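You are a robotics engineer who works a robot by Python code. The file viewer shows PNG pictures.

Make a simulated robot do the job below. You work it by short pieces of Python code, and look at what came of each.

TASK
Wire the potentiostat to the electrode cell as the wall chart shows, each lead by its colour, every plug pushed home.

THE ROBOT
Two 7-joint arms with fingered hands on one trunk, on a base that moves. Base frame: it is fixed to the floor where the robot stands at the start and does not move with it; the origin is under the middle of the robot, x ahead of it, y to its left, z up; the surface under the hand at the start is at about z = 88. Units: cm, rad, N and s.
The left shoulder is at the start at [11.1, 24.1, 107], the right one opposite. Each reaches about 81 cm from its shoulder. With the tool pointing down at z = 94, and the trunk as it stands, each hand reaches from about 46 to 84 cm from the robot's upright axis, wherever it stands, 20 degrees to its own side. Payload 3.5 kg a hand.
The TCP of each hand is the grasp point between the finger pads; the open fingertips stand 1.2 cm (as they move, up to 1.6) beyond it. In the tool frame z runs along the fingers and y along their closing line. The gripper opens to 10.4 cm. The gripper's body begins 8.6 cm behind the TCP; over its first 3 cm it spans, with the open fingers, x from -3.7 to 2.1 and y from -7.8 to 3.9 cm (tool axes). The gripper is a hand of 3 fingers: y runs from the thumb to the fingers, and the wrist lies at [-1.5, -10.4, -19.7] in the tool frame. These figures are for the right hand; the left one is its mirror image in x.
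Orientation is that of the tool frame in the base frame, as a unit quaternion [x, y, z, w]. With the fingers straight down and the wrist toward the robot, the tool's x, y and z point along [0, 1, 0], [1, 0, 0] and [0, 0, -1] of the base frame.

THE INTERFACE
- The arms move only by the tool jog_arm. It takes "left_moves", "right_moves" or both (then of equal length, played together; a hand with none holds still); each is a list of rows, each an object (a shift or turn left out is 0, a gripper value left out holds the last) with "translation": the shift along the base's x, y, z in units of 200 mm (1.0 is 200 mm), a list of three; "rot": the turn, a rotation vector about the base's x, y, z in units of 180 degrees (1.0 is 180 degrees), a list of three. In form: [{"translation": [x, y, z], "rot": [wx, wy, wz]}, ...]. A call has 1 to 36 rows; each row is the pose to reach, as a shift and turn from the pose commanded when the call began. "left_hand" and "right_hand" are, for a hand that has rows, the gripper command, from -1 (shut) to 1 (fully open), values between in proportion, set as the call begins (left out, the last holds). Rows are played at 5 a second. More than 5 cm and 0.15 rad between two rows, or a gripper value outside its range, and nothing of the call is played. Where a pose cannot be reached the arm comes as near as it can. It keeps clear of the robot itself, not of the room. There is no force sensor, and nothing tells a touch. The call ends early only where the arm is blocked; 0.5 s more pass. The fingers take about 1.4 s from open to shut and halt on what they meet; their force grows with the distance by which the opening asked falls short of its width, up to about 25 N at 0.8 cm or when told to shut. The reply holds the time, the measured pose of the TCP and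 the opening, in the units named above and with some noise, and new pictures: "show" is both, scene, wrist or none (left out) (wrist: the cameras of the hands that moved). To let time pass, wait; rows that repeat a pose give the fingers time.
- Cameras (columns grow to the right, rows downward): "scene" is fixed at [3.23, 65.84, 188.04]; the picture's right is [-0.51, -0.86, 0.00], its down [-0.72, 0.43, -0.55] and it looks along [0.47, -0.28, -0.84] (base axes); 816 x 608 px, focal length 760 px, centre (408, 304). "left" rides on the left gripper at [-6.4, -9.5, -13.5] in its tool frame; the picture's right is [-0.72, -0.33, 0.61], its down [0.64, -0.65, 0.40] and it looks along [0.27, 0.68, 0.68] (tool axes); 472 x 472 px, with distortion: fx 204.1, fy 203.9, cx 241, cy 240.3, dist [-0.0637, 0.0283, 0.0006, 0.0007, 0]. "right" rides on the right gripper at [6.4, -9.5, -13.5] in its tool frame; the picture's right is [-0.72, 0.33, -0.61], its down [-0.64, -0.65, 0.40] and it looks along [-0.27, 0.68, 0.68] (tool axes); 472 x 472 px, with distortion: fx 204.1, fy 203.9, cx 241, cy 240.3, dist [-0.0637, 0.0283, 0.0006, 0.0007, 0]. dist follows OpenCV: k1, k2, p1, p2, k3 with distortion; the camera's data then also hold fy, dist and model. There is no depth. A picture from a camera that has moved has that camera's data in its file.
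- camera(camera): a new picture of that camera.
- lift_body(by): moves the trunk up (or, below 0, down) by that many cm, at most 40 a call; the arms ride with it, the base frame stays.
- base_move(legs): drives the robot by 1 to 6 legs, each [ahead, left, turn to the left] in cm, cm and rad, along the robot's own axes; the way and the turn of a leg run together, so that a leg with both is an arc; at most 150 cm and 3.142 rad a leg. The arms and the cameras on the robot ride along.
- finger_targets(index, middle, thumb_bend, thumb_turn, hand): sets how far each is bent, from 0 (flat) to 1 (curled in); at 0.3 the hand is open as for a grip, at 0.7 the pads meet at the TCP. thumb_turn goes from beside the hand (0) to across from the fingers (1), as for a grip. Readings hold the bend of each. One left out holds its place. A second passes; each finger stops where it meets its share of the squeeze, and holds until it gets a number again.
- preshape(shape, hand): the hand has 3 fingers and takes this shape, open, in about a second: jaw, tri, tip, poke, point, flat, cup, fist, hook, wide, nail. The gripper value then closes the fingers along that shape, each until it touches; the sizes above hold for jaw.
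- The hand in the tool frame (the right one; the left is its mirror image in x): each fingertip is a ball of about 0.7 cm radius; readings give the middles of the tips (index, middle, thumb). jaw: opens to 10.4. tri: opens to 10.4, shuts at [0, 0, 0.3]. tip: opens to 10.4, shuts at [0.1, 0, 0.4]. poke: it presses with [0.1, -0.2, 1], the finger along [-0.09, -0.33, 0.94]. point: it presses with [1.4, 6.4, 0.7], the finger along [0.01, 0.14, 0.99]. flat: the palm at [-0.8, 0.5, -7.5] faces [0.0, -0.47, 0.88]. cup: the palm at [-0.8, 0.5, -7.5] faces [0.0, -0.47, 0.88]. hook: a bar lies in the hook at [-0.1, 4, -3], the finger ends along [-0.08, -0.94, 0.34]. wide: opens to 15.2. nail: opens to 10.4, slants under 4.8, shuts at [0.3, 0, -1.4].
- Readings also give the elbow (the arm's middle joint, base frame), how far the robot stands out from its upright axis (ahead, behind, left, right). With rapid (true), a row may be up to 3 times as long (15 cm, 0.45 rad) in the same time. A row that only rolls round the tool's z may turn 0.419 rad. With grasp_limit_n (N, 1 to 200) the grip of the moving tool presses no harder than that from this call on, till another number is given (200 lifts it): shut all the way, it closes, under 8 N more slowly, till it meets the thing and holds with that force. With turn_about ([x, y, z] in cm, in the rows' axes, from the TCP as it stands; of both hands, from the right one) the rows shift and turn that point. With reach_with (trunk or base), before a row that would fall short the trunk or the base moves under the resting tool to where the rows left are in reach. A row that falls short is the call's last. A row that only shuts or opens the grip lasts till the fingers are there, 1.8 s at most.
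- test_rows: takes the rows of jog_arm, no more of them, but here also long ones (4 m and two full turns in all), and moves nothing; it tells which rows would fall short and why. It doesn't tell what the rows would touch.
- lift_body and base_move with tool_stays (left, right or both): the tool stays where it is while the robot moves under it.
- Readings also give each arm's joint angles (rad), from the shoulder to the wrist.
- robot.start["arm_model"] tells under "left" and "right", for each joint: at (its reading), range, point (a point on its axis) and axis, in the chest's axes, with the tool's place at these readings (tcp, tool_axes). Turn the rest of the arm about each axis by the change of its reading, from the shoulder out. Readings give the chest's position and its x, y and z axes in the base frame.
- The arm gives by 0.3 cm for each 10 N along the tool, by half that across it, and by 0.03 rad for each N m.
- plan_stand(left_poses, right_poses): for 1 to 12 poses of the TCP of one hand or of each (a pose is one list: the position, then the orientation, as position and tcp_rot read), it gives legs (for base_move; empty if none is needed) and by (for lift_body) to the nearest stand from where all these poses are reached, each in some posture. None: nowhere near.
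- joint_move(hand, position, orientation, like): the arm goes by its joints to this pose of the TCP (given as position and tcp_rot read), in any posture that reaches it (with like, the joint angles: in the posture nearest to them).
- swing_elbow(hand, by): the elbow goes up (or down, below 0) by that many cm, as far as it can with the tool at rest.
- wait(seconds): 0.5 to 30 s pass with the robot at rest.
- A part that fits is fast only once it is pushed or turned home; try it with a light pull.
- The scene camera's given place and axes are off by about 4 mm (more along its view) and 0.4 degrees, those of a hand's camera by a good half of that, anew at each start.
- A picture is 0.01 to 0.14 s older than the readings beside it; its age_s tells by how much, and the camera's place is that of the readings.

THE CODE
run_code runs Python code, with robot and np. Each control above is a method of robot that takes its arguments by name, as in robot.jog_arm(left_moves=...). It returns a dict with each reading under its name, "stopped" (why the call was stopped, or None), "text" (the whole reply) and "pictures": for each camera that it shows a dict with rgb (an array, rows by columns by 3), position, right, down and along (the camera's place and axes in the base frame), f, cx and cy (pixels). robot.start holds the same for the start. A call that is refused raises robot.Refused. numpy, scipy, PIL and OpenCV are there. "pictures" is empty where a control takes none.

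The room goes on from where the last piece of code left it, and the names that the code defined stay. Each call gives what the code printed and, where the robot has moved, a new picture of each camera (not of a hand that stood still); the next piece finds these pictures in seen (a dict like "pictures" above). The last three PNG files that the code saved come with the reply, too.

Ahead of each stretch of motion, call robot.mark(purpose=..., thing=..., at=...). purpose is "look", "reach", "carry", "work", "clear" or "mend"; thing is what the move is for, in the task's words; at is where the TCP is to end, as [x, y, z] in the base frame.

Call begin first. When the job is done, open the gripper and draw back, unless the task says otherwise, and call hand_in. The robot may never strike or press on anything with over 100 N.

Request:
begin()

```text
The code runs in /workdir/runs/start0.
time_s: 0.0
left_position: [34.65, 44.93, 114.07]
left_tcp_rot: [0.707, 0.707, 0.0, -0.001]
left_grip_width: 10.37
left_shape: jaw
left_bend: [0.3, 0.3, 0.3, 0.97]
left_fingertips: [[-0.55, 5.68, 0.34], [1.14, 5.93, 0.48], [-0.11, -5.9, 0.17]]
left_joint angles: [0.12, 1.571, 1.253, 1.957, 1.759, -2.004, 0.426]
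left_elbow: [12.49, 54.21, 109.8]
right_position: [40.17, 7.68, 123.93]
right_tcp_rot: [0.707, 0.707, 0.0, -0.001]
right_grip_width: 10.35
right_shape: jaw
right_bend: [0.3, 0.3, 0.3, 0.97]
right_fingertips: [[0.59, 5.76, 0.3], [-1.06, 5.89, 0.41], [-0.05, -5.95, 0.19]]
right_joint angles: [2.662, -0.113, -1.168, 1.201, -1.525, 1.991, -1.78]
right_elbow: [30.07, -17.69, 129.57]
trunk travel left (down, up): [-16.9, 58.5]
robot x, y, heading: [-0.08, 0.01, 0.004]
stands out: [47.8, 24.0, 60.2, 29.9]
chest position: [9.19, 0.02, 107.52]
chest axes: [[0.9669, 0.0, -0.2553], [0.0, 1.0, 0.0], [0.2553, 0.0, 0.9669]]
at 0 s; pictures: scene, right, left
```

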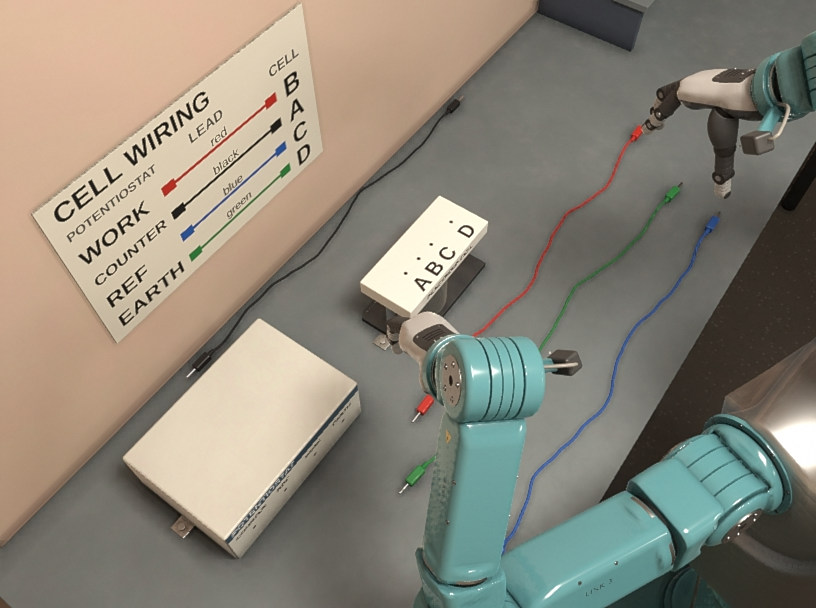

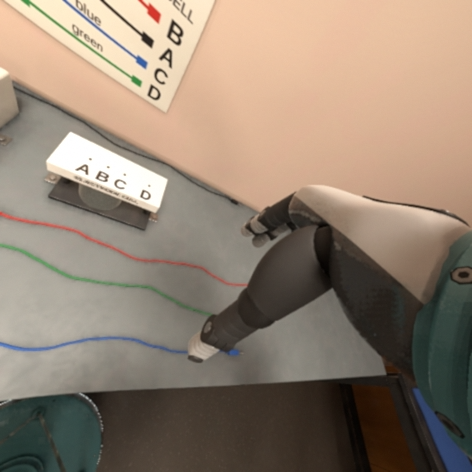

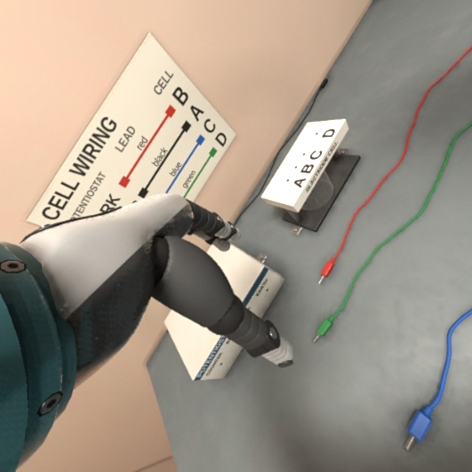

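```python
from PIL import Image
import cv2, json
S=robot.start
print(S.keys())
for k,p in S['pictures'].items():
    print(k,{a:(b if a!='rgb' else b.shape) for a,b in p.items()})
print(json.dumps(S['arm_model'],default=lambda o:np.array(o).tolist()))
def crop(p,box,s,name):
    im=Image.fromarray(p['rgb'] if isinstance(p,dict) else p).crop(box)
    im=im.resize((int(im.width*s),int(im.height*s)),Image.BICUBIC); im.save(name); return im
sc=S['pictures']['scene']
crop(sc,(100,280,480,600),3,'a.png')
crop(sc,(330,80,750,380),3,'b.png')
crop(sc,(0,0,400,400),2.5,'c.png')
```

```text
dict_keys(['stopped', 'text', 'time_s', 'left_position', 'left_tcp_rot', 'left_grip_width', 'left_shape', 'left_bend', 'left_fingertips', 'left_joint angles', 'left_elbow', 'right_position', 'right_tcp_rot', 'right_grip_width', 'right_shape', 'right_bend', 'right_fingertips', 'right_joint angles', 'right_elbow', 'trunk travel left (down, up)', 'robot x, y, heading', 'stands out', 'chest position', 'chest axes', 'pictures', 'arm_model'])
scene {'position': array([  3.23,  65.84, 188.04]), 'right': array([-0.5087, -0.861 ,  0.    ]), 'down': array([-0.7199,  0.4253, -0.5484]), 'along': array([ 0.4722, -0.279 , -0.8362]), 'f': 759.8, 'cx': 408.0, 'cy': 304.0, 'age_s': 0.079, 'rgb': (608, 816, 3)}
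right {'position': array([ 30.74,  14.13, 137.61]), 'right': array([ 0.3268, -0.7201,  0.6122]), 'down': array([-0.653 , -0.6403, -0.4045]), 'along': array([ 0.6832, -0.2676, -0.6795]), 'f': 204.1, 'cx': 241.0, 'cy': 240.3, 'fy': 203.9, 'dist': array([-0.0637,  0.0283,  0.0006,  0.0007,  0.    ]), 'model': 'radial', 'age_s': 0.042, 'rgb': (472, 472, 3)}
left {'position': array([ 25.44,  38.38, 127.63]), 'right': array([-0.3252, -0.7186, -0.6147]), 'down': array([-0.6527,  0.6409, -0.404 ]), 'along': array([ 0.6843,  0.2698, -0.6775]), 'f': 204.1, 'cx': 241.0, 'cy': 240.3, 'fy': 203.9, 'dist': array([-0.0637,  0.0283,  0.0006,  0.0007,  0.    ]), 'model': 'radial', 'age_s': 0.045, 'rgb': (472, 472, 3)}
{"left": {"at": [0.11973, 1.57097, 1.25297, 1.95582, 1.75894, -2.00294, 0.42603], "range": [[-1.15192, 2.96706], [-0.40143, 2.56563], [-2.56563, 2.56563], [0.03491, 2.51327], [-2.86234, 2.86234], [-2.00713, 2.00713], [-3.00197, 3.00197]], "point": [[2.0, 17.35, 0.0], [2.0, 24.05, 0.0], [2.0, 33.1, 0.0], [2.56, 54.21, 2.82], [4.4, 53.53, 11.98], [7.85, 46.41, 29.18], [12.17, 46.41, 25.77]], "axis": [[0.0, -1.0, 0.0], [0.9928, 0.0, 0.1195], [0.0, -1.0, -0.0002], [0.9805, 0.0001, -0.1967], [-0.1823, 0.3758, -0.9086], [-0.2559, -0.9104, -0.3252], [-0.7858, -0.0001, 0.6185]], "slides": [false, false, false, false, false, false, false], "tcp": [22.98, 44.91, 12.77], "tool_axes": [[0.0003, 1.0, 0.0006], [0.9669, -0.0004, 0.2553], [0.2553, 0.0005, -0.9669]]}, "right": {"at": [2.66163, -0.11345, -1.1678, 1.20079, -1.52594, 1.99107, -1.78006], "range": [[-1.15192, 2.96706], [-0.40143, 2.56563], [-2.56563, 2.56563], [0.03491, 2.51327], [-2.86234, 2.86234], [-2.00713, 2.00713], [-3.00197, 3.00197]], "point": [[2.0, -17.35, 0.0], [2.0, -24.05, 0.0], [6.15, -23.03, 7.97], [14.7, -18.01,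 26.83], [14.53, -10.7, 32.68], [10.68, 6.21, 40.28], [15.0, 6.21, 36.87]], "axis": [[0.0, -1.0, 0.0], [0.887, 0.0, -0.4618], [0.4588, 0.1132, 0.8813], [-0.7954, -0.3896, 0.4642], [-0.2032, 0.8931, 0.4014], [-0.6061, 0.2073, -0.7679], [0.785, 0.0002, -0.6195]], "slides": [false, false, false, false, false, false, false], "tcp": [25.8, 7.72, 23.86], "tool_axes": [[-0.0004, 1.0, -0.0002], [0.9672, 0.0004, 0.2541], [0.2541, -0.0001, -0.9672]]}}
at 0 s; pictures: a.png, b.png, c.png
```

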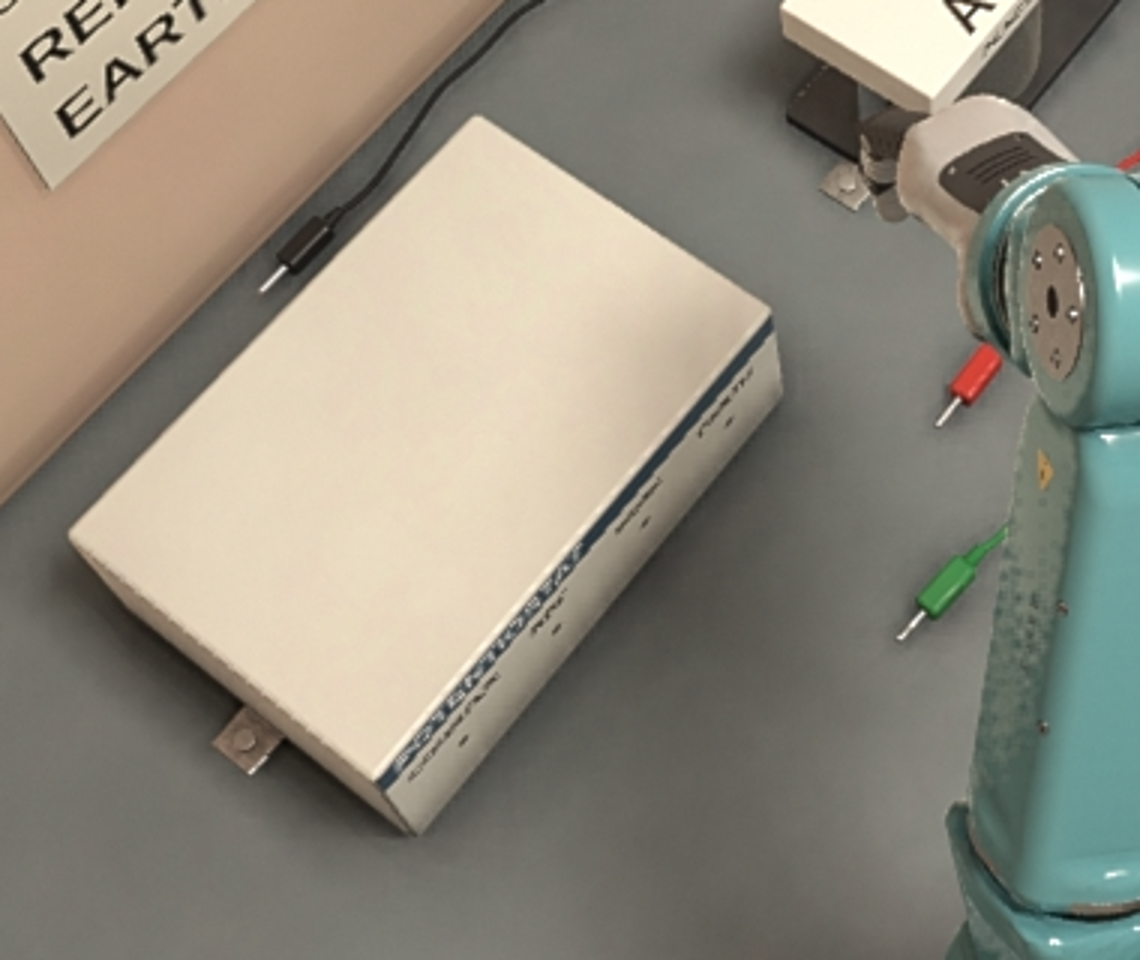

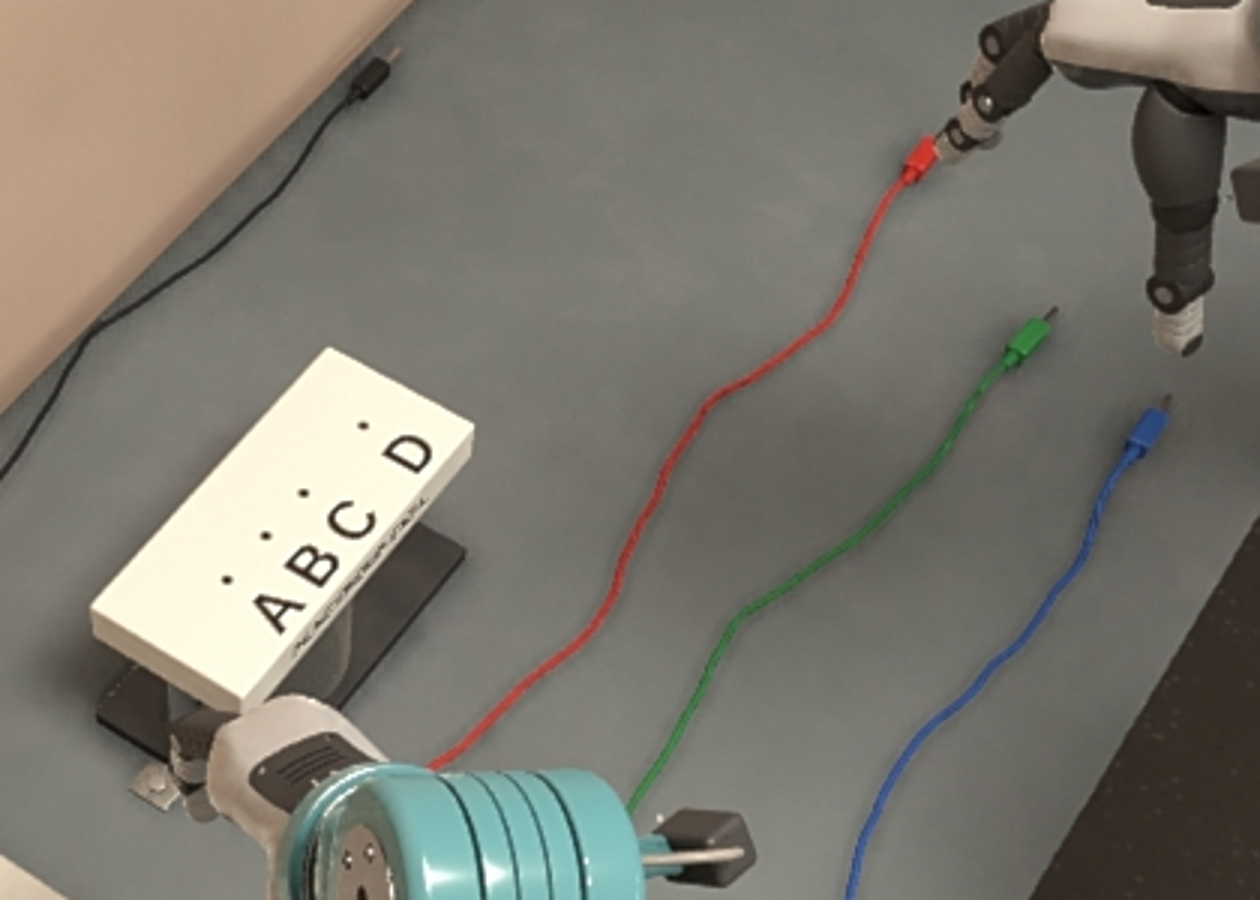

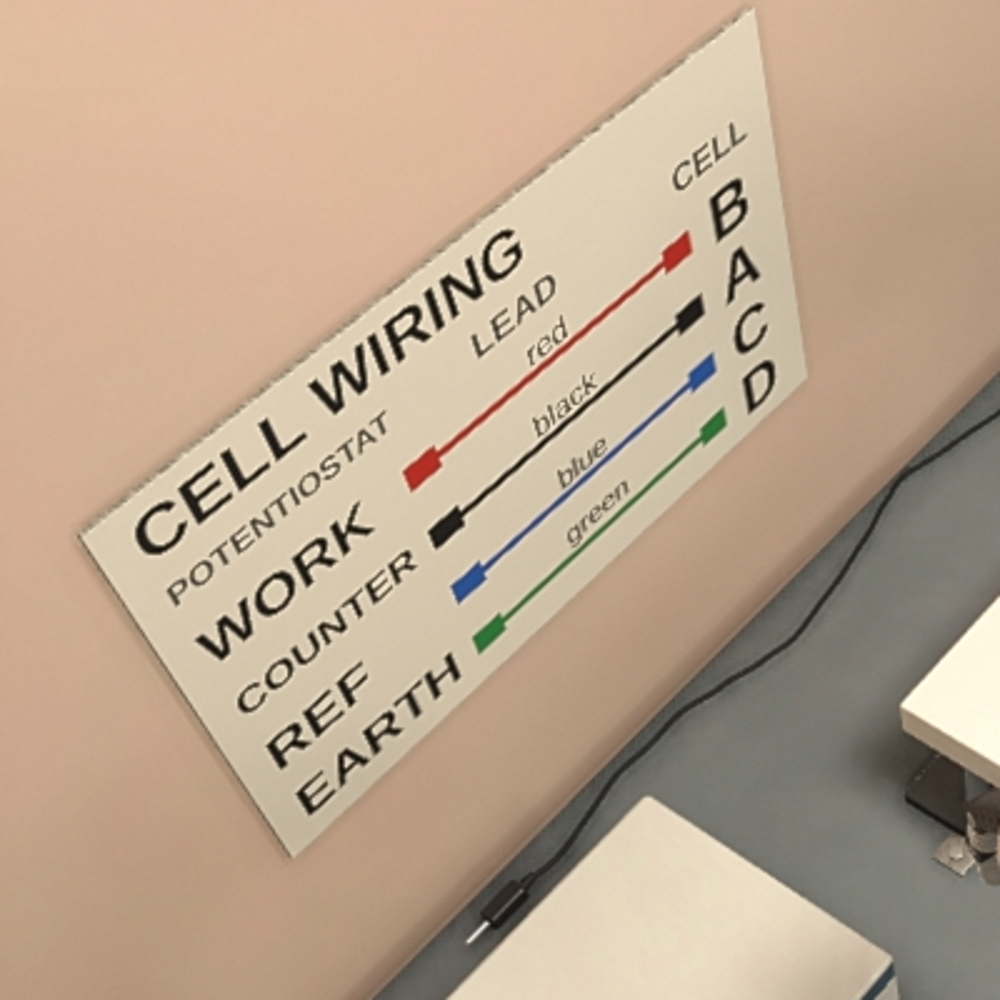

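```python
from scipy.spatial.transform import Rotation as Rot
from scipy.optimize import least_squares
np.set_printoptions(precision=2,suppress=True,linewidth=160)
def Kof(p): return np.array([[p['f'],0,p['cx']],[0,p.get('fy',p['f']),p['cy']],[0,0,1.]])
def Rof(p): return np.array([p['right'],p['down'],p['along']],float)
def Dof(p): return np.array(p['dist'],float) if 'dist' in p else np.zeros(5)
def proj(p,X):
    X=np.array(X,float); one=X.ndim==1; X=np.atleast_2d(X)
    c=(X-np.array(p['position']))@Rof(p).T
    x=c[:,0]/c[:,2]; y=c[:,1]/c[:,2]; k1,k2,p1,p2,k3=Dof(p); r2=x*x+y*y
    g=1+k1*r2+k2*r2**2+k3*r2**3
    xd=x*g+2*p1*x*y+p2*(r2+2*x*x); yd=y*g+p1*(r2+2*y*y)+2*p2*x*y
    K=Kof(p); o=np.stack([K[0,0]*xd+K[0,2],K[1,1]*yd+K[1,2]],1)
    return o[0] if one else o
def ray(p,uv):
    n=cv2.undistortPointsIter(np.array([[uv]],float),Kof(p),Dof(p),None,None,(3,100,1e-9))[0,0]
    d=np.array([n[0],n[1],1.])@Rof(p); return np.array(p['position'],float),d/np.linalg.norm(d)
def onz(p,uv,z):
    o,d=ray(p,uv); return o+d*(z-o[2])/d[2]
def onplane(p,uv,P,n):
    o,d=ray(p,uv); return o+d*((np.array(P)-o)@n)/(d@n)
def tri(*obs):
    A=np.zeros((3,3));b=np.zeros(3);rs=[]
    for p,uv in obs:
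        o,d=ray(p,uv);M=np.eye(3)-np.outer(d,d);A+=M;b+=M@o;rs.append((o,M))
    X=np.linalg.solve(A,b); return X,np.array([np.linalg.norm(M@(X-o)) for o,M in rs])
from PIL import ImageDraw
def gcrop(p,box,s,name=None,pts=None,step=None,gain=1.0):
    # enlarged crop with pixel ticks; pixel centre (u,v) is at integer coordinates
    a=p['rgb'] if isinstance(p,dict) else p
    if gain!=1: a=np.clip(a.astype(float)*gain,0,255).astype(np.uint8)
    box=[int(round(b)) for b in box]
    im=Image.fromarray(a).crop(box); im=im.resize((int(im.width*s),int(im.height*s)),Image.BICUBIC)
    d=ImageDraw.Draw(im); step=step or (10 if s>=5 else 20)
    for u in range((box[0]//step+1)*step,box[2],step):
        x=(u-box[0]+.5)*s; d.line([x,0,x,8],fill=(255,255,0)); d.text((x+2,8),str(u),fill=(255,255,0))
    for v in range((box[1]//step+1)*step,box[3],step):
        y=(v-box[1]+.5)*s; d.line([0,y,8,y],fill=(255,255,0)); d.text((10,y-5),str(v),fill=(255,255,0))
    if pts is not None:
        for u,v in np.atleast_2d(pts):
            x=(u-box[0]+.5)*s;y=(v-box[1]+.5)*s; d.line([x-4,y,x+4,y],fill=(255,0,255)); d.line([x,y-4,x,y+4],fill=(255,0,255))
    if name: im.save(name)
    return im
L0=S['pictures']['left'];R0=S['pictures']['right']
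gcrop(L0,(150,220,370,400),5.5,'a.png')
gcrop(L0,(240,70,400,260),6,'b.png')
gcrop(R0,(0,60,260,250),5,'c.png')
```

```text
at 0 s; pictures: a.png, b.png, c.png
```

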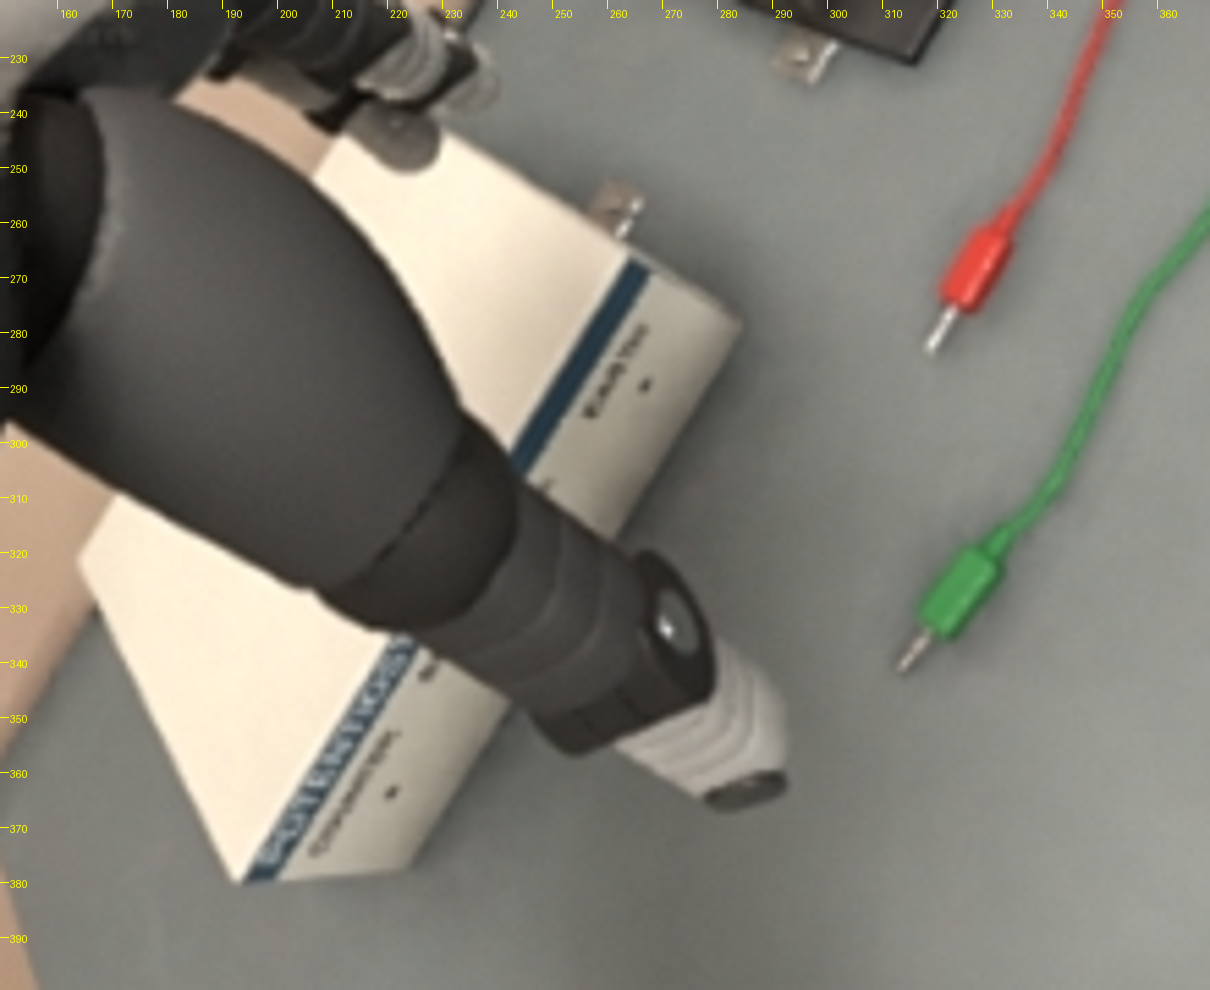

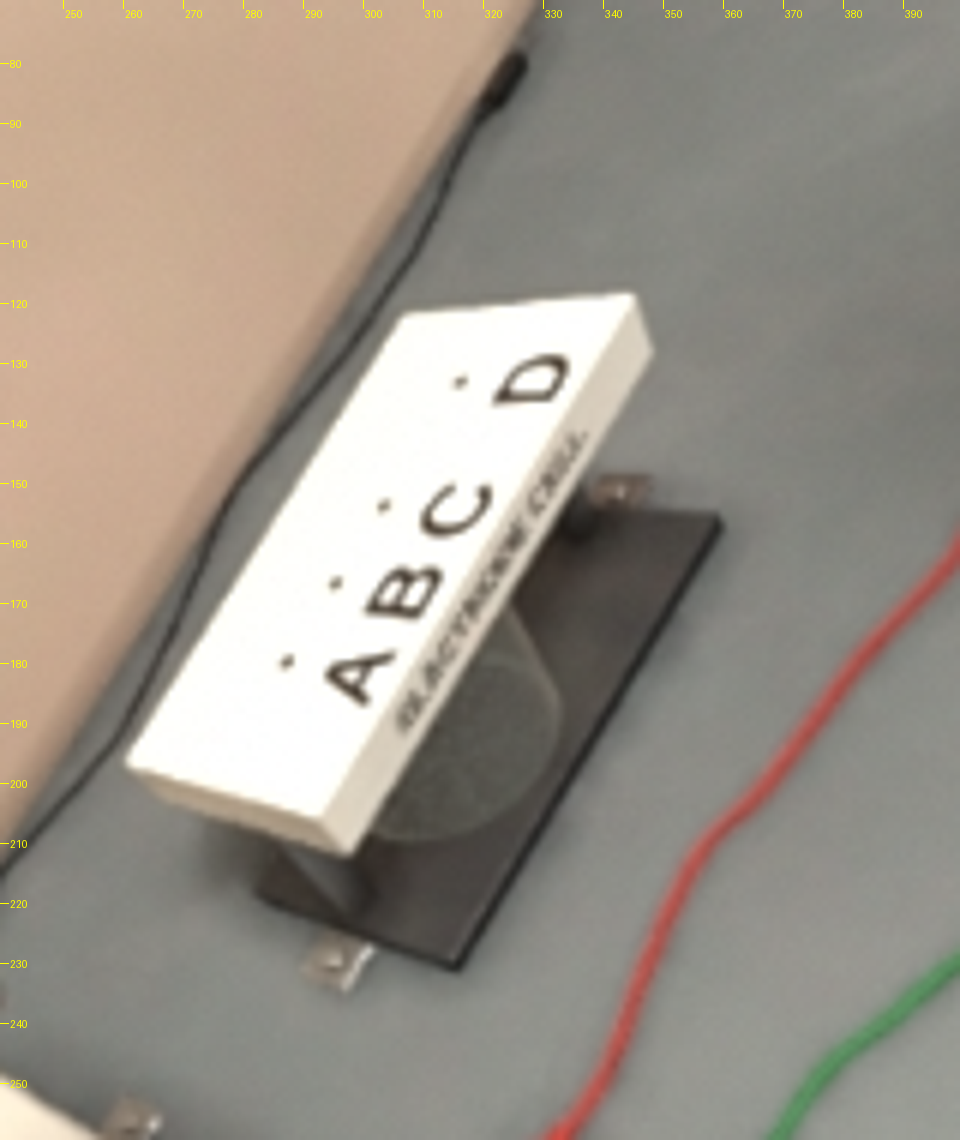

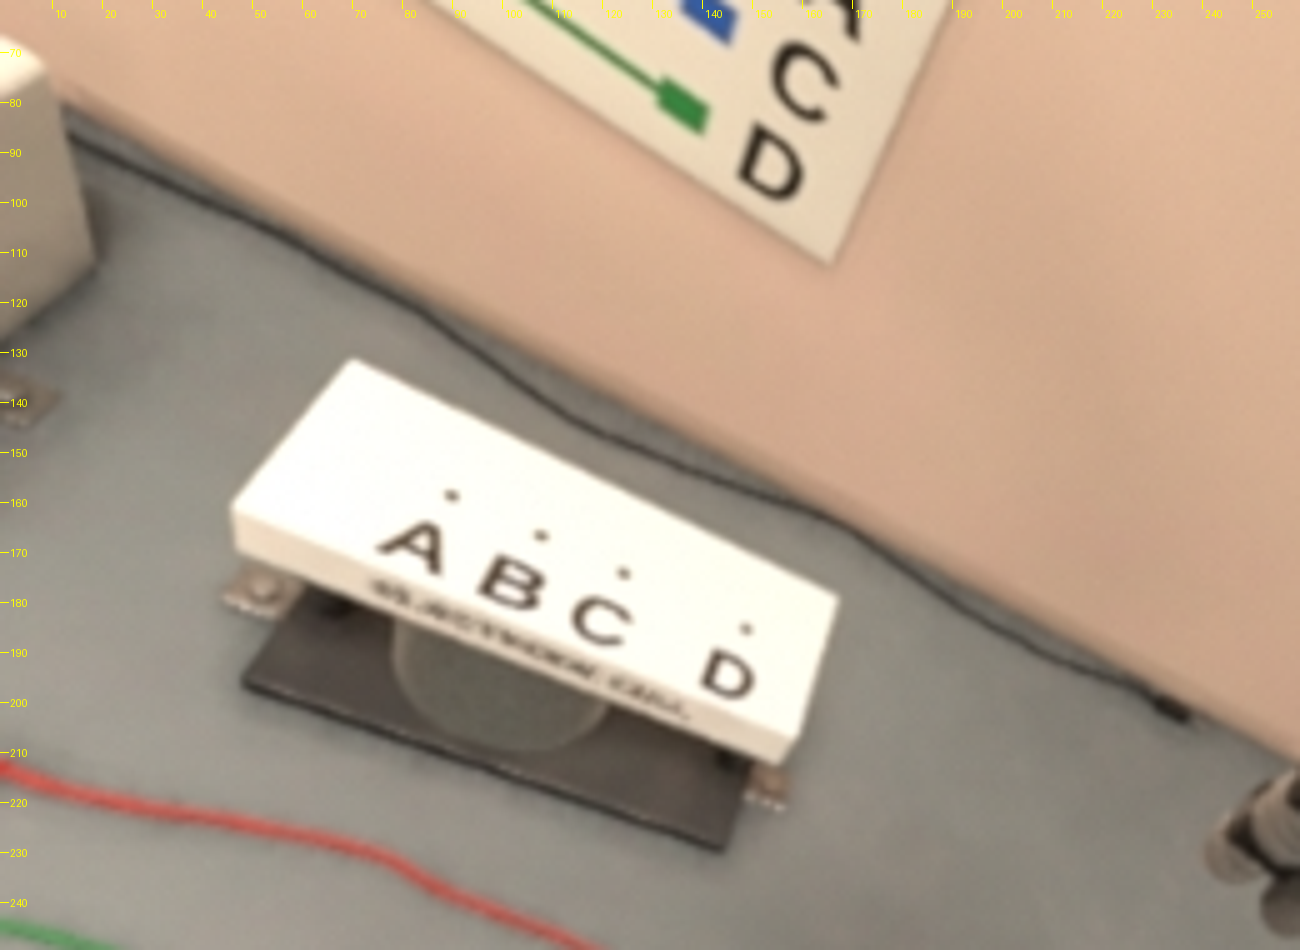

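```python
def avgcam(name,n=6):
    ps=[]
    for i in range(n):
        r=robot.camera(camera=name); ps.append(r['pictures'][name])
    p=dict(ps[0]); p['f32']=np.mean([q['rgb'].astype(np.float32) for q in ps],0); p['rgb']=np.round(p['f32']).astype(np.uint8)
    for k in ['position','right','down','along']: p[k]=np.mean([q[k] for q in ps],0)
    p['sd']=np.std([q['position'] for q in ps],0)
    return p
sc0=avgcam('scene');L0=avgcam('left');R0=avgcam('right')
print(L0['position'],L0['sd'],R0['position'],R0['sd'])
r=robot.camera(camera='left');print(r.keys(), r['text'])
def dark(p,uv,r=3):
    g=p['f32'].mean(2) if 'f32' in p else p['rgb'].astype(float).mean(2)
    u,v=uv
    for it in range(3):
        iu,iv=int(round(u)),int(round(v)); w=g[iv-r:iv+r+1,iu-r:iu+r+1]
        bg=np.median(np.r_[w[0],w[-1],w[:,0],w[:,-1]]); d=np.clip(bg-w,0,None); d=np.clip(d-0.15*d.max(),0,None)
        yy,xx=np.mgrid[-r:r+1,-r:r+1]; u=iu+(d*xx).sum()/d.sum(); v=iv+(d*yy).sum()/d.sum()
    return np.array([u,v])
H={}
for n,a,b,c in [('A',(405.3,272.7),(287,180),(90,158.5)),('B',(418.3,258),(295.5,166.5),(108,166.5)),('C',(431,244),(303.5,153.5),(124,174)),('D',(450.7,221.5),(316,133),(149,185))]:
    a=dark(sc0,a);b=dark(L0,b);c=dark(R0,c);H[n]=(a,b,c)
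    print(n,a,b,c,*tri((sc0,a),(L0,b),(R0,c)),*tri((L0,b),(R0,c)))
for n,a,b in [('COUNTER',(254,526.5),(220.7,363.5)),('EARTH',(342.5,420.5),(266.8,289.5))]:
    a=dark(sc0,a,2);b=dark(L0,b);H[n]=(a,b);print(n,a,b,*tri((sc0,a),(L0,b)))
gcrop(sc0,(215,370,385,570),6,'a.png')
gcrop(sc0,(380,380,460,510),8,'b.png')
gcrop(L0,(380,370,472,472),9,'c.png')
```

```text
[ 25.44  38.38 127.63] [0. 0. 0.] [ 30.74  14.13 137.61] [0. 0. 0.]
dict_keys(['stopped', 'text', 'taken', 'pictures']) taken
A [405.21 272.87] [287.42 179.82] [ 89.89 158.66] [ 57.05  34.73 100.69] [0.37 0.43 0.14] [ 57.43  35.01 100.12] [0.17 0.17]
B [418.16 258.12] [295.51 166.74] [107.79 166.65] [ 58.32  31.89 100.69] [0.43 0.47 0.14] [ 58.71  32.16 100.1 ] [0.18 0.18]
C [430.75 243.92] [303.5  153.85] [124.29 174.27] [ 59.59  29.04 100.65] [0.48 0.48 0.12] [ 59.98  29.28 100.06] [0.16 0.16]
D [450.62 221.42] [316.32 133.24] [148.79 185.37] [ 61.65  24.39 100.62] [0.56 0.5  0.14] [ 62.04  24.61 100.03] [0.15 0.15]
COUNTER [254.05 526.45] [220.82 363.73] [37.92 67.74 93.23] [0.02 0.02]
EARTH [342.53 420.22] [267.03 289.93] [44.64 51.57 93.9 ] [0.12 0.12]
at 0 s; pictures: a.png, b.png, c.png
```

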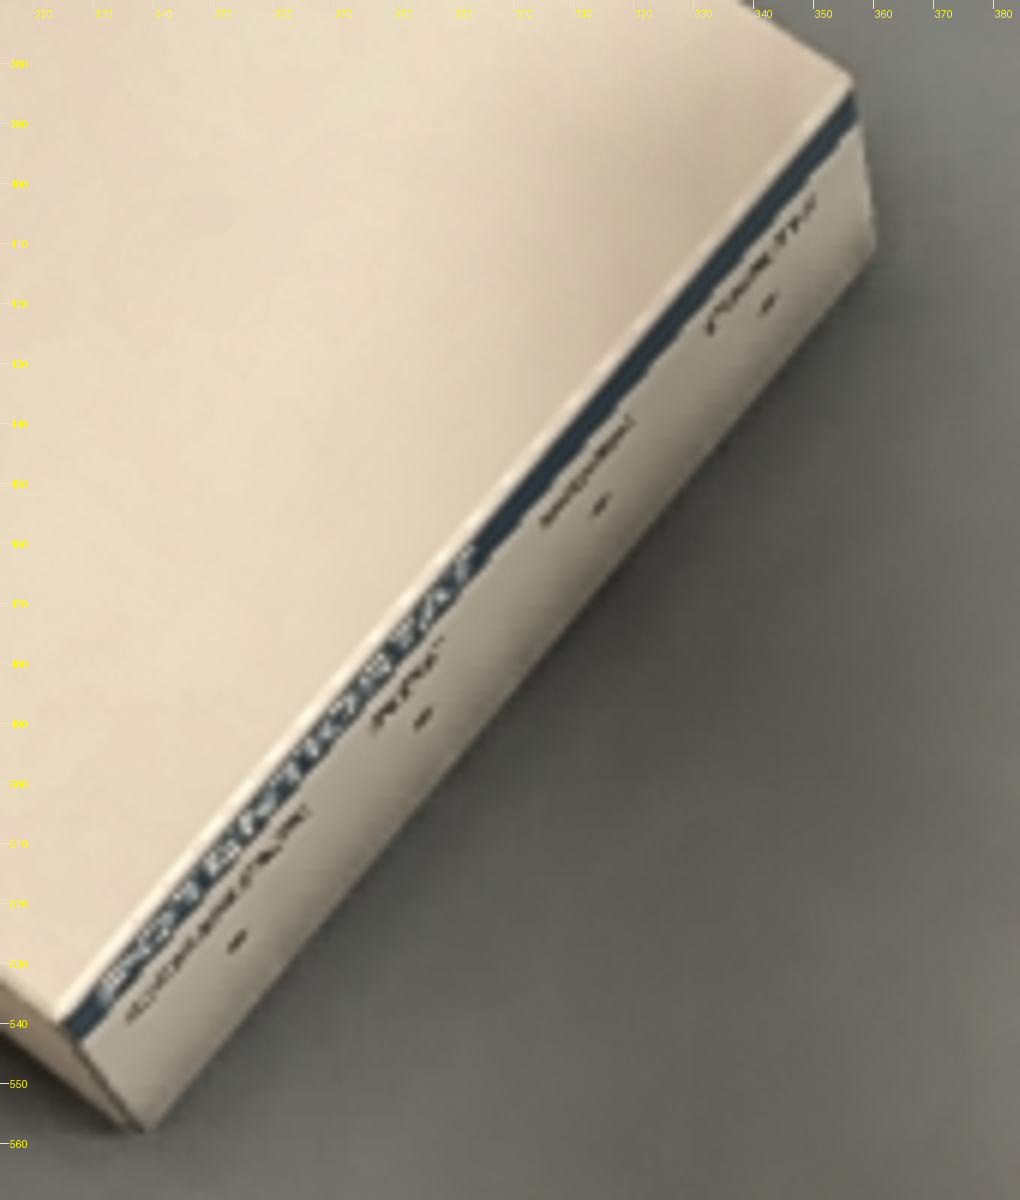

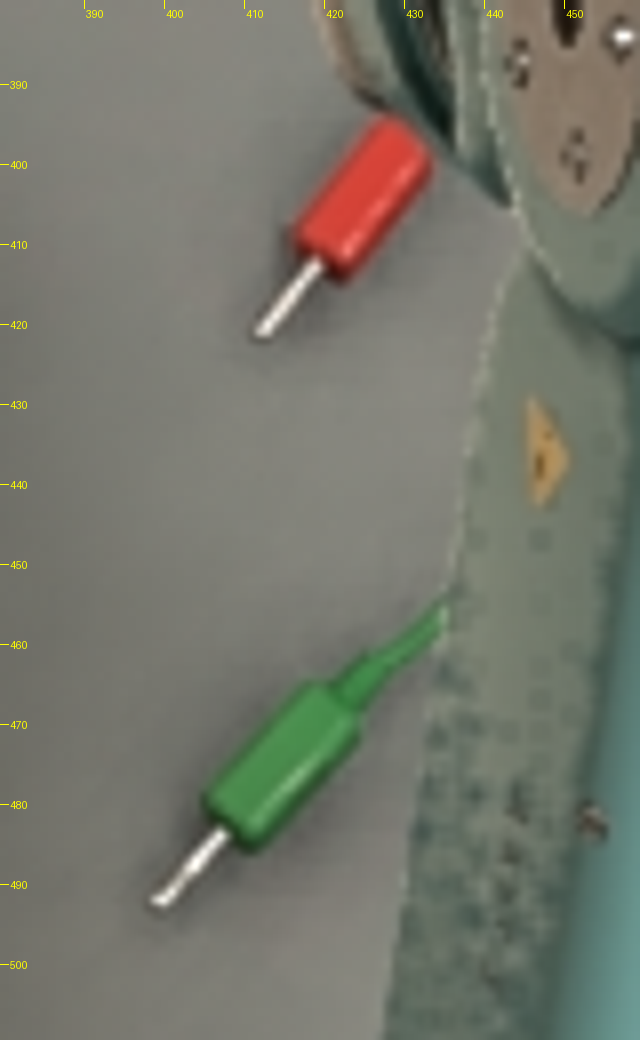

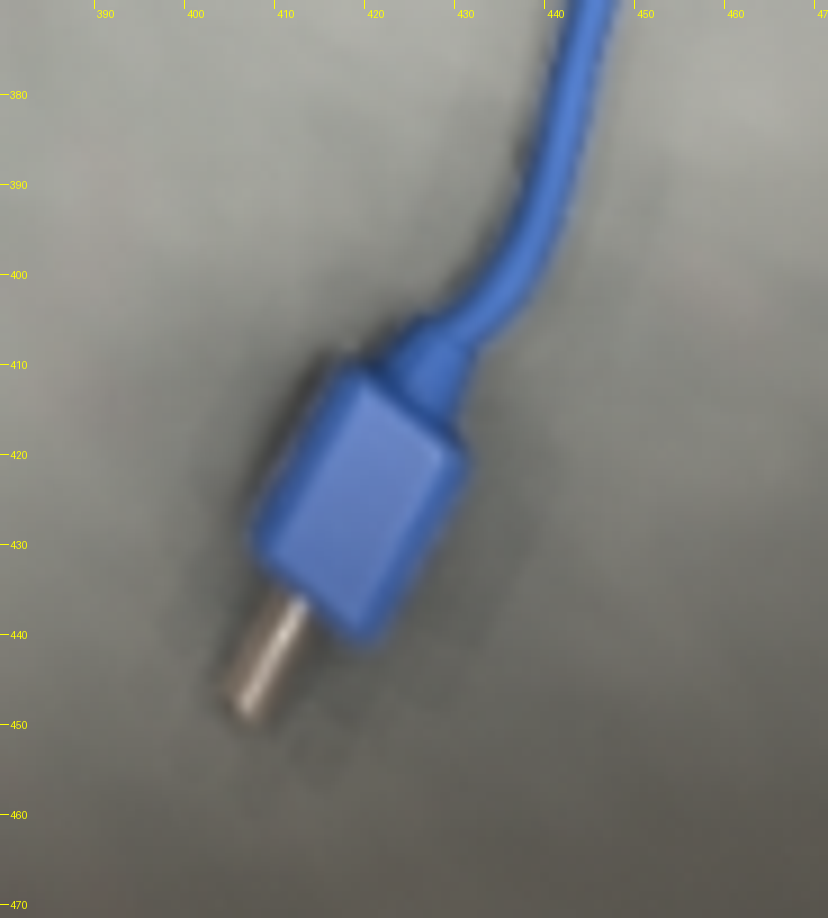

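```python
print('red tip',*tri((sc0,(412,421.5)),(L0,(318.5,283.5))))
print('green tip',*tri((sc0,(399.2,492.5)),(L0,(313.3,341.5))))
print('bolt cell',*tri((sc0,(382,342)),(L0,(295,229.5)),(R0,(52,177.5))))
print('pot FR top',*tri((sc0,(357,383)),(L0,(264,265))))
print('pot FL top',*tri((sc0,(223.5,539.5)),(L0,(192,380))))
print('pot BL top',*tri((sc0,(122.5,459.5)),(L0,(163.5,321.5))))
print('pot FR bot',*tri((sc0,(360.5,410)),(L0,(284.5,278.5))))
print('pot FL bot',*tri((sc0,(239,558)),(L0,(224,377.5))))
for uv in [(259,318),(357,383),(223.5,539.5),(122.5,459.5)]: print(onz(sc0,uv,98))
def topview(p,z,xr,yr,s,name=None):
    xs=np.arange(xr[1],xr[0],-1/s); ys=np.arange(yr[1],yr[0],-1/s)
    Y,X=np.meshgrid(ys,xs); uv=proj(p,np.stack([X.ravel(),Y.ravel(),np.full(X.size,z)],1)).astype(np.float32)
    a=cv2.remap(p['rgb'],uv[:,0].reshape(X.shape),uv[:,1].reshape(X.shape),cv2.INTER_CUBIC)
    im=Image.fromarray(a);d=ImageDraw.Draw(im); st=10 if s<20 else (2 if s<60 else 1)
    for x in range(int(np.ceil(xr[0]/st))*st,int(xr[1])+1,st):
        r=(xr[1]-x)*s; d.line([0,r,12,r],fill=(255,255,0)); d.text((14,r-5),str(x),fill=(255,255,0))
        for y in range(int(np.ceil(yr[0]/st))*st,int(yr[1])+1,st):
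            c=(yr[1]-y)*s; d.ellipse([c-1,r-1,c+1,r+1],fill=(255,255,0))
    for y in range(int(np.ceil(yr[0]/st))*st,int(yr[1])+1,st):
        c=(yr[1]-y)*s; d.line([c,0,c,12],fill=(255,255,0)); d.text((c+2,14),str(y),fill=(255,255,0))
    if name: im.save(name)
    return im
topview(sc0,88.6,(5,100),(-35,95),10,'a.png')
topview(L0,88.6,(5,100),(-35,95),10,'b.png')
```

```text
red tip [40.59 43.09 91.76] [0.08 0.08]
green tip [33.25 49.51 90.86] [0.08 0.08]
bolt cell [54.46 40.23 90.42] [0.19 0.3  0.19]
pot FR top [46.41 48.13 98.44] [0.1 0.1]
pot FL top [36.65 71.39 97.85] [0.02 0.02]
pot BL top [52.42 78.36 97.73] [0.05 0.05]
pot FR bot [46.08 48.21 90.79] [0.14 0.14]
pot FL bot [36.58 71.13 89.36] [0.01 0.01]
[62.67 54.95 98.  ]
[46.73 48.   98.  ]
[36.57 71.38 98.  ]
[52.22 78.33 98.  ]
code4:13: RuntimeWarning: overflow encountered in cast
  Y,X=np.meshgrid(ys,xs); uv=proj(p,np.stack([X.ravel(),Y.ravel(),np.full(X.size,z)],1)).astype(np.float32)
at 0 s; pictures: a.png, b.png
```

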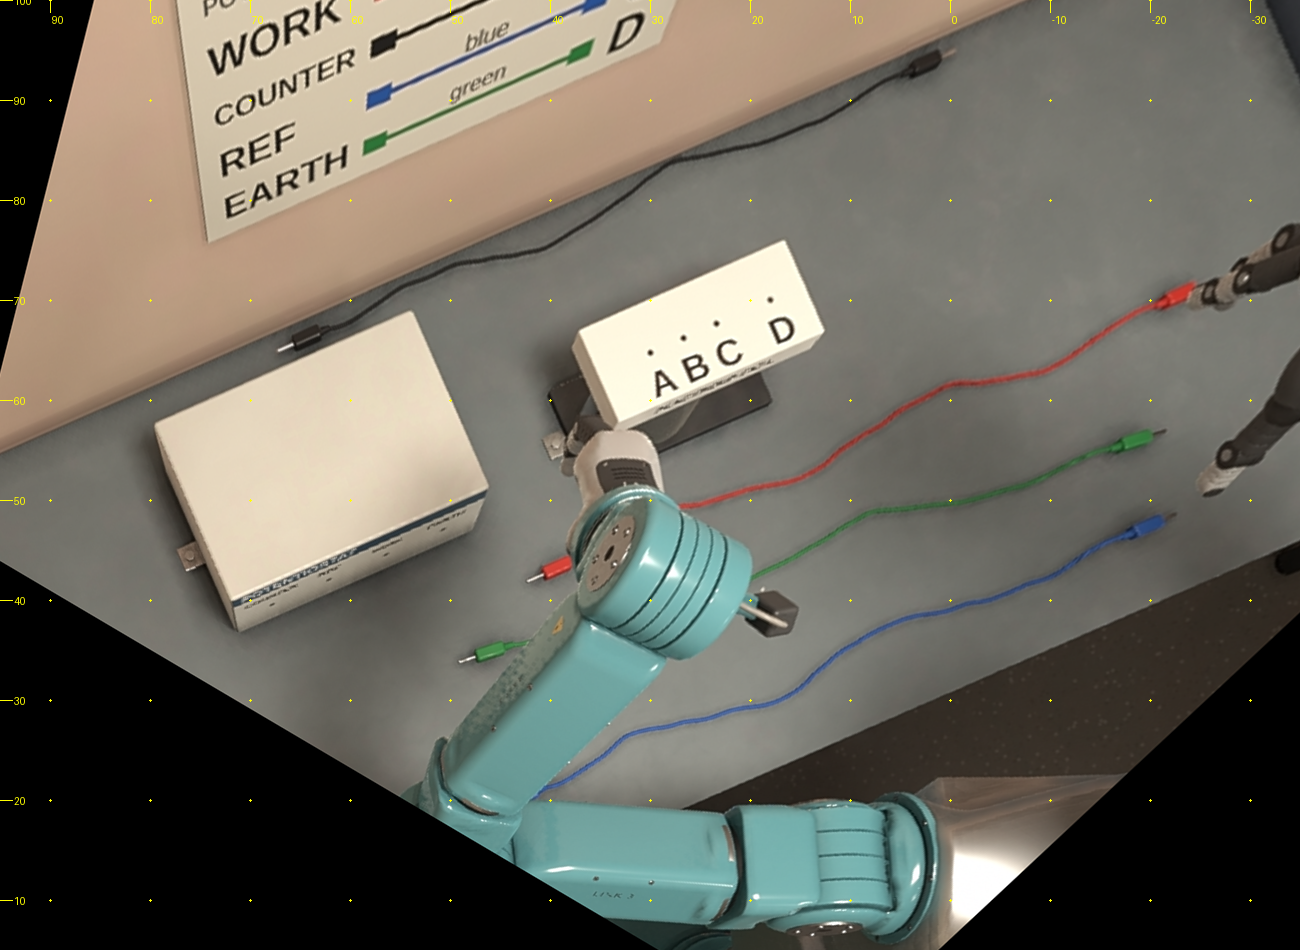

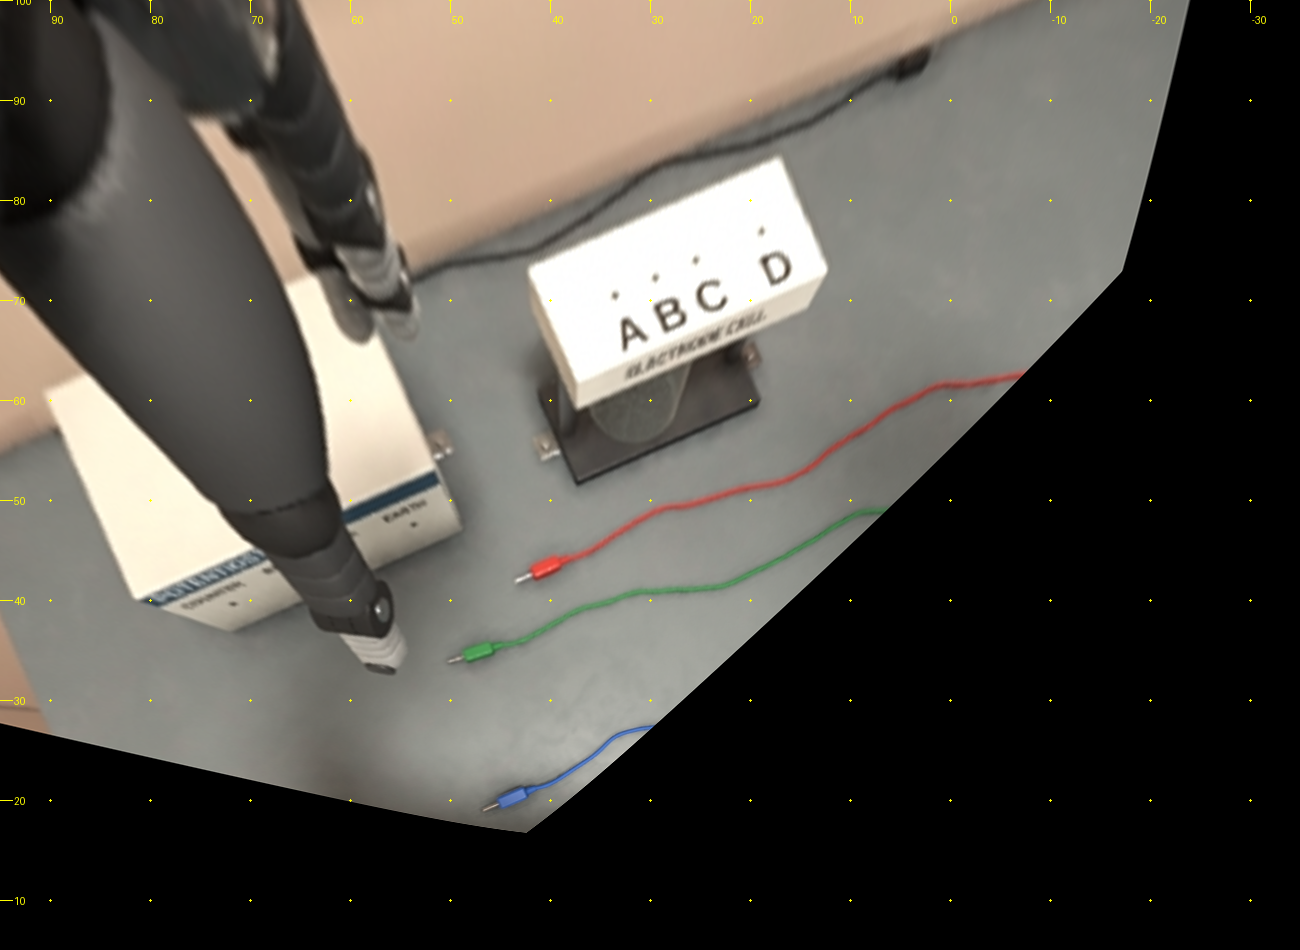

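```python
ang=np.radians(23.75); A_=np.array([np.cos(ang),np.sin(ang),0]); L_=np.array([-np.sin(ang),np.cos(ang),0]); Z_=np.array([0,0,1.])
Bm=np.array([A_,L_,Z_])
def b2w(v): return np.array(v,float)@Bm
def w2b(v): return np.array(v,float)@Bm.T
for n,o in [('BR',[(sc0,(323,151)),(L0,(238,139)),(R0,(166,112))]),('TR',[(sc0,(301,3)),(L0,(148,32))]),('TL',[(sc0,(31,214)),(L0,(25,221))])]:
    X,e=tri(*o);print(n,w2b(X),e)
for uv in [(0,547),(100,449),(300,247),(480,68),(537,12)]: print('edge',w2b(onz(sc0,uv,88)))
for n,uv in [('blk L',(202,360)),('blk R',(453.5,105.5))]: print(n,w2b(onz(sc0,uv,88.7)))
print(w2b(tri((sc0,(453.5,105.5)),(L0,(323.5,82.5)),(R0,(234,201.5)))[0]))
gcrop(sc0,(175,320,255,390),12,'a.png',gain=1.6)
gcrop(sc0,(415,70,495,140),12,'b.png',gain=1.6)
gcrop(sc0,(610,110,740,250),8,'c.png',gain=1.3)
```

```text
BR [ 88.61  -0.16 103.49] [0.92 1.27 0.72]
TR [ 88.95  -0.44 129.37] [0.45 0.45]
TL [ 88.87  41.17 129.15] [0.28 0.28]
edge [88.82 67.35 88.  ]
edge [88.6  50.51 88.  ]
edge [88.85  6.92 88.  ]
edge [ 88.72 -47.98  88.  ]
edge [ 88.55 -69.89  88.  ]
blk L [86.61 32.06 88.7 ]
blk R [ 86.62 -35.36  88.7 ]
[ 85.44 -32.52  90.47]
at 0 s; pictures: a.png, b.png, c.png
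```

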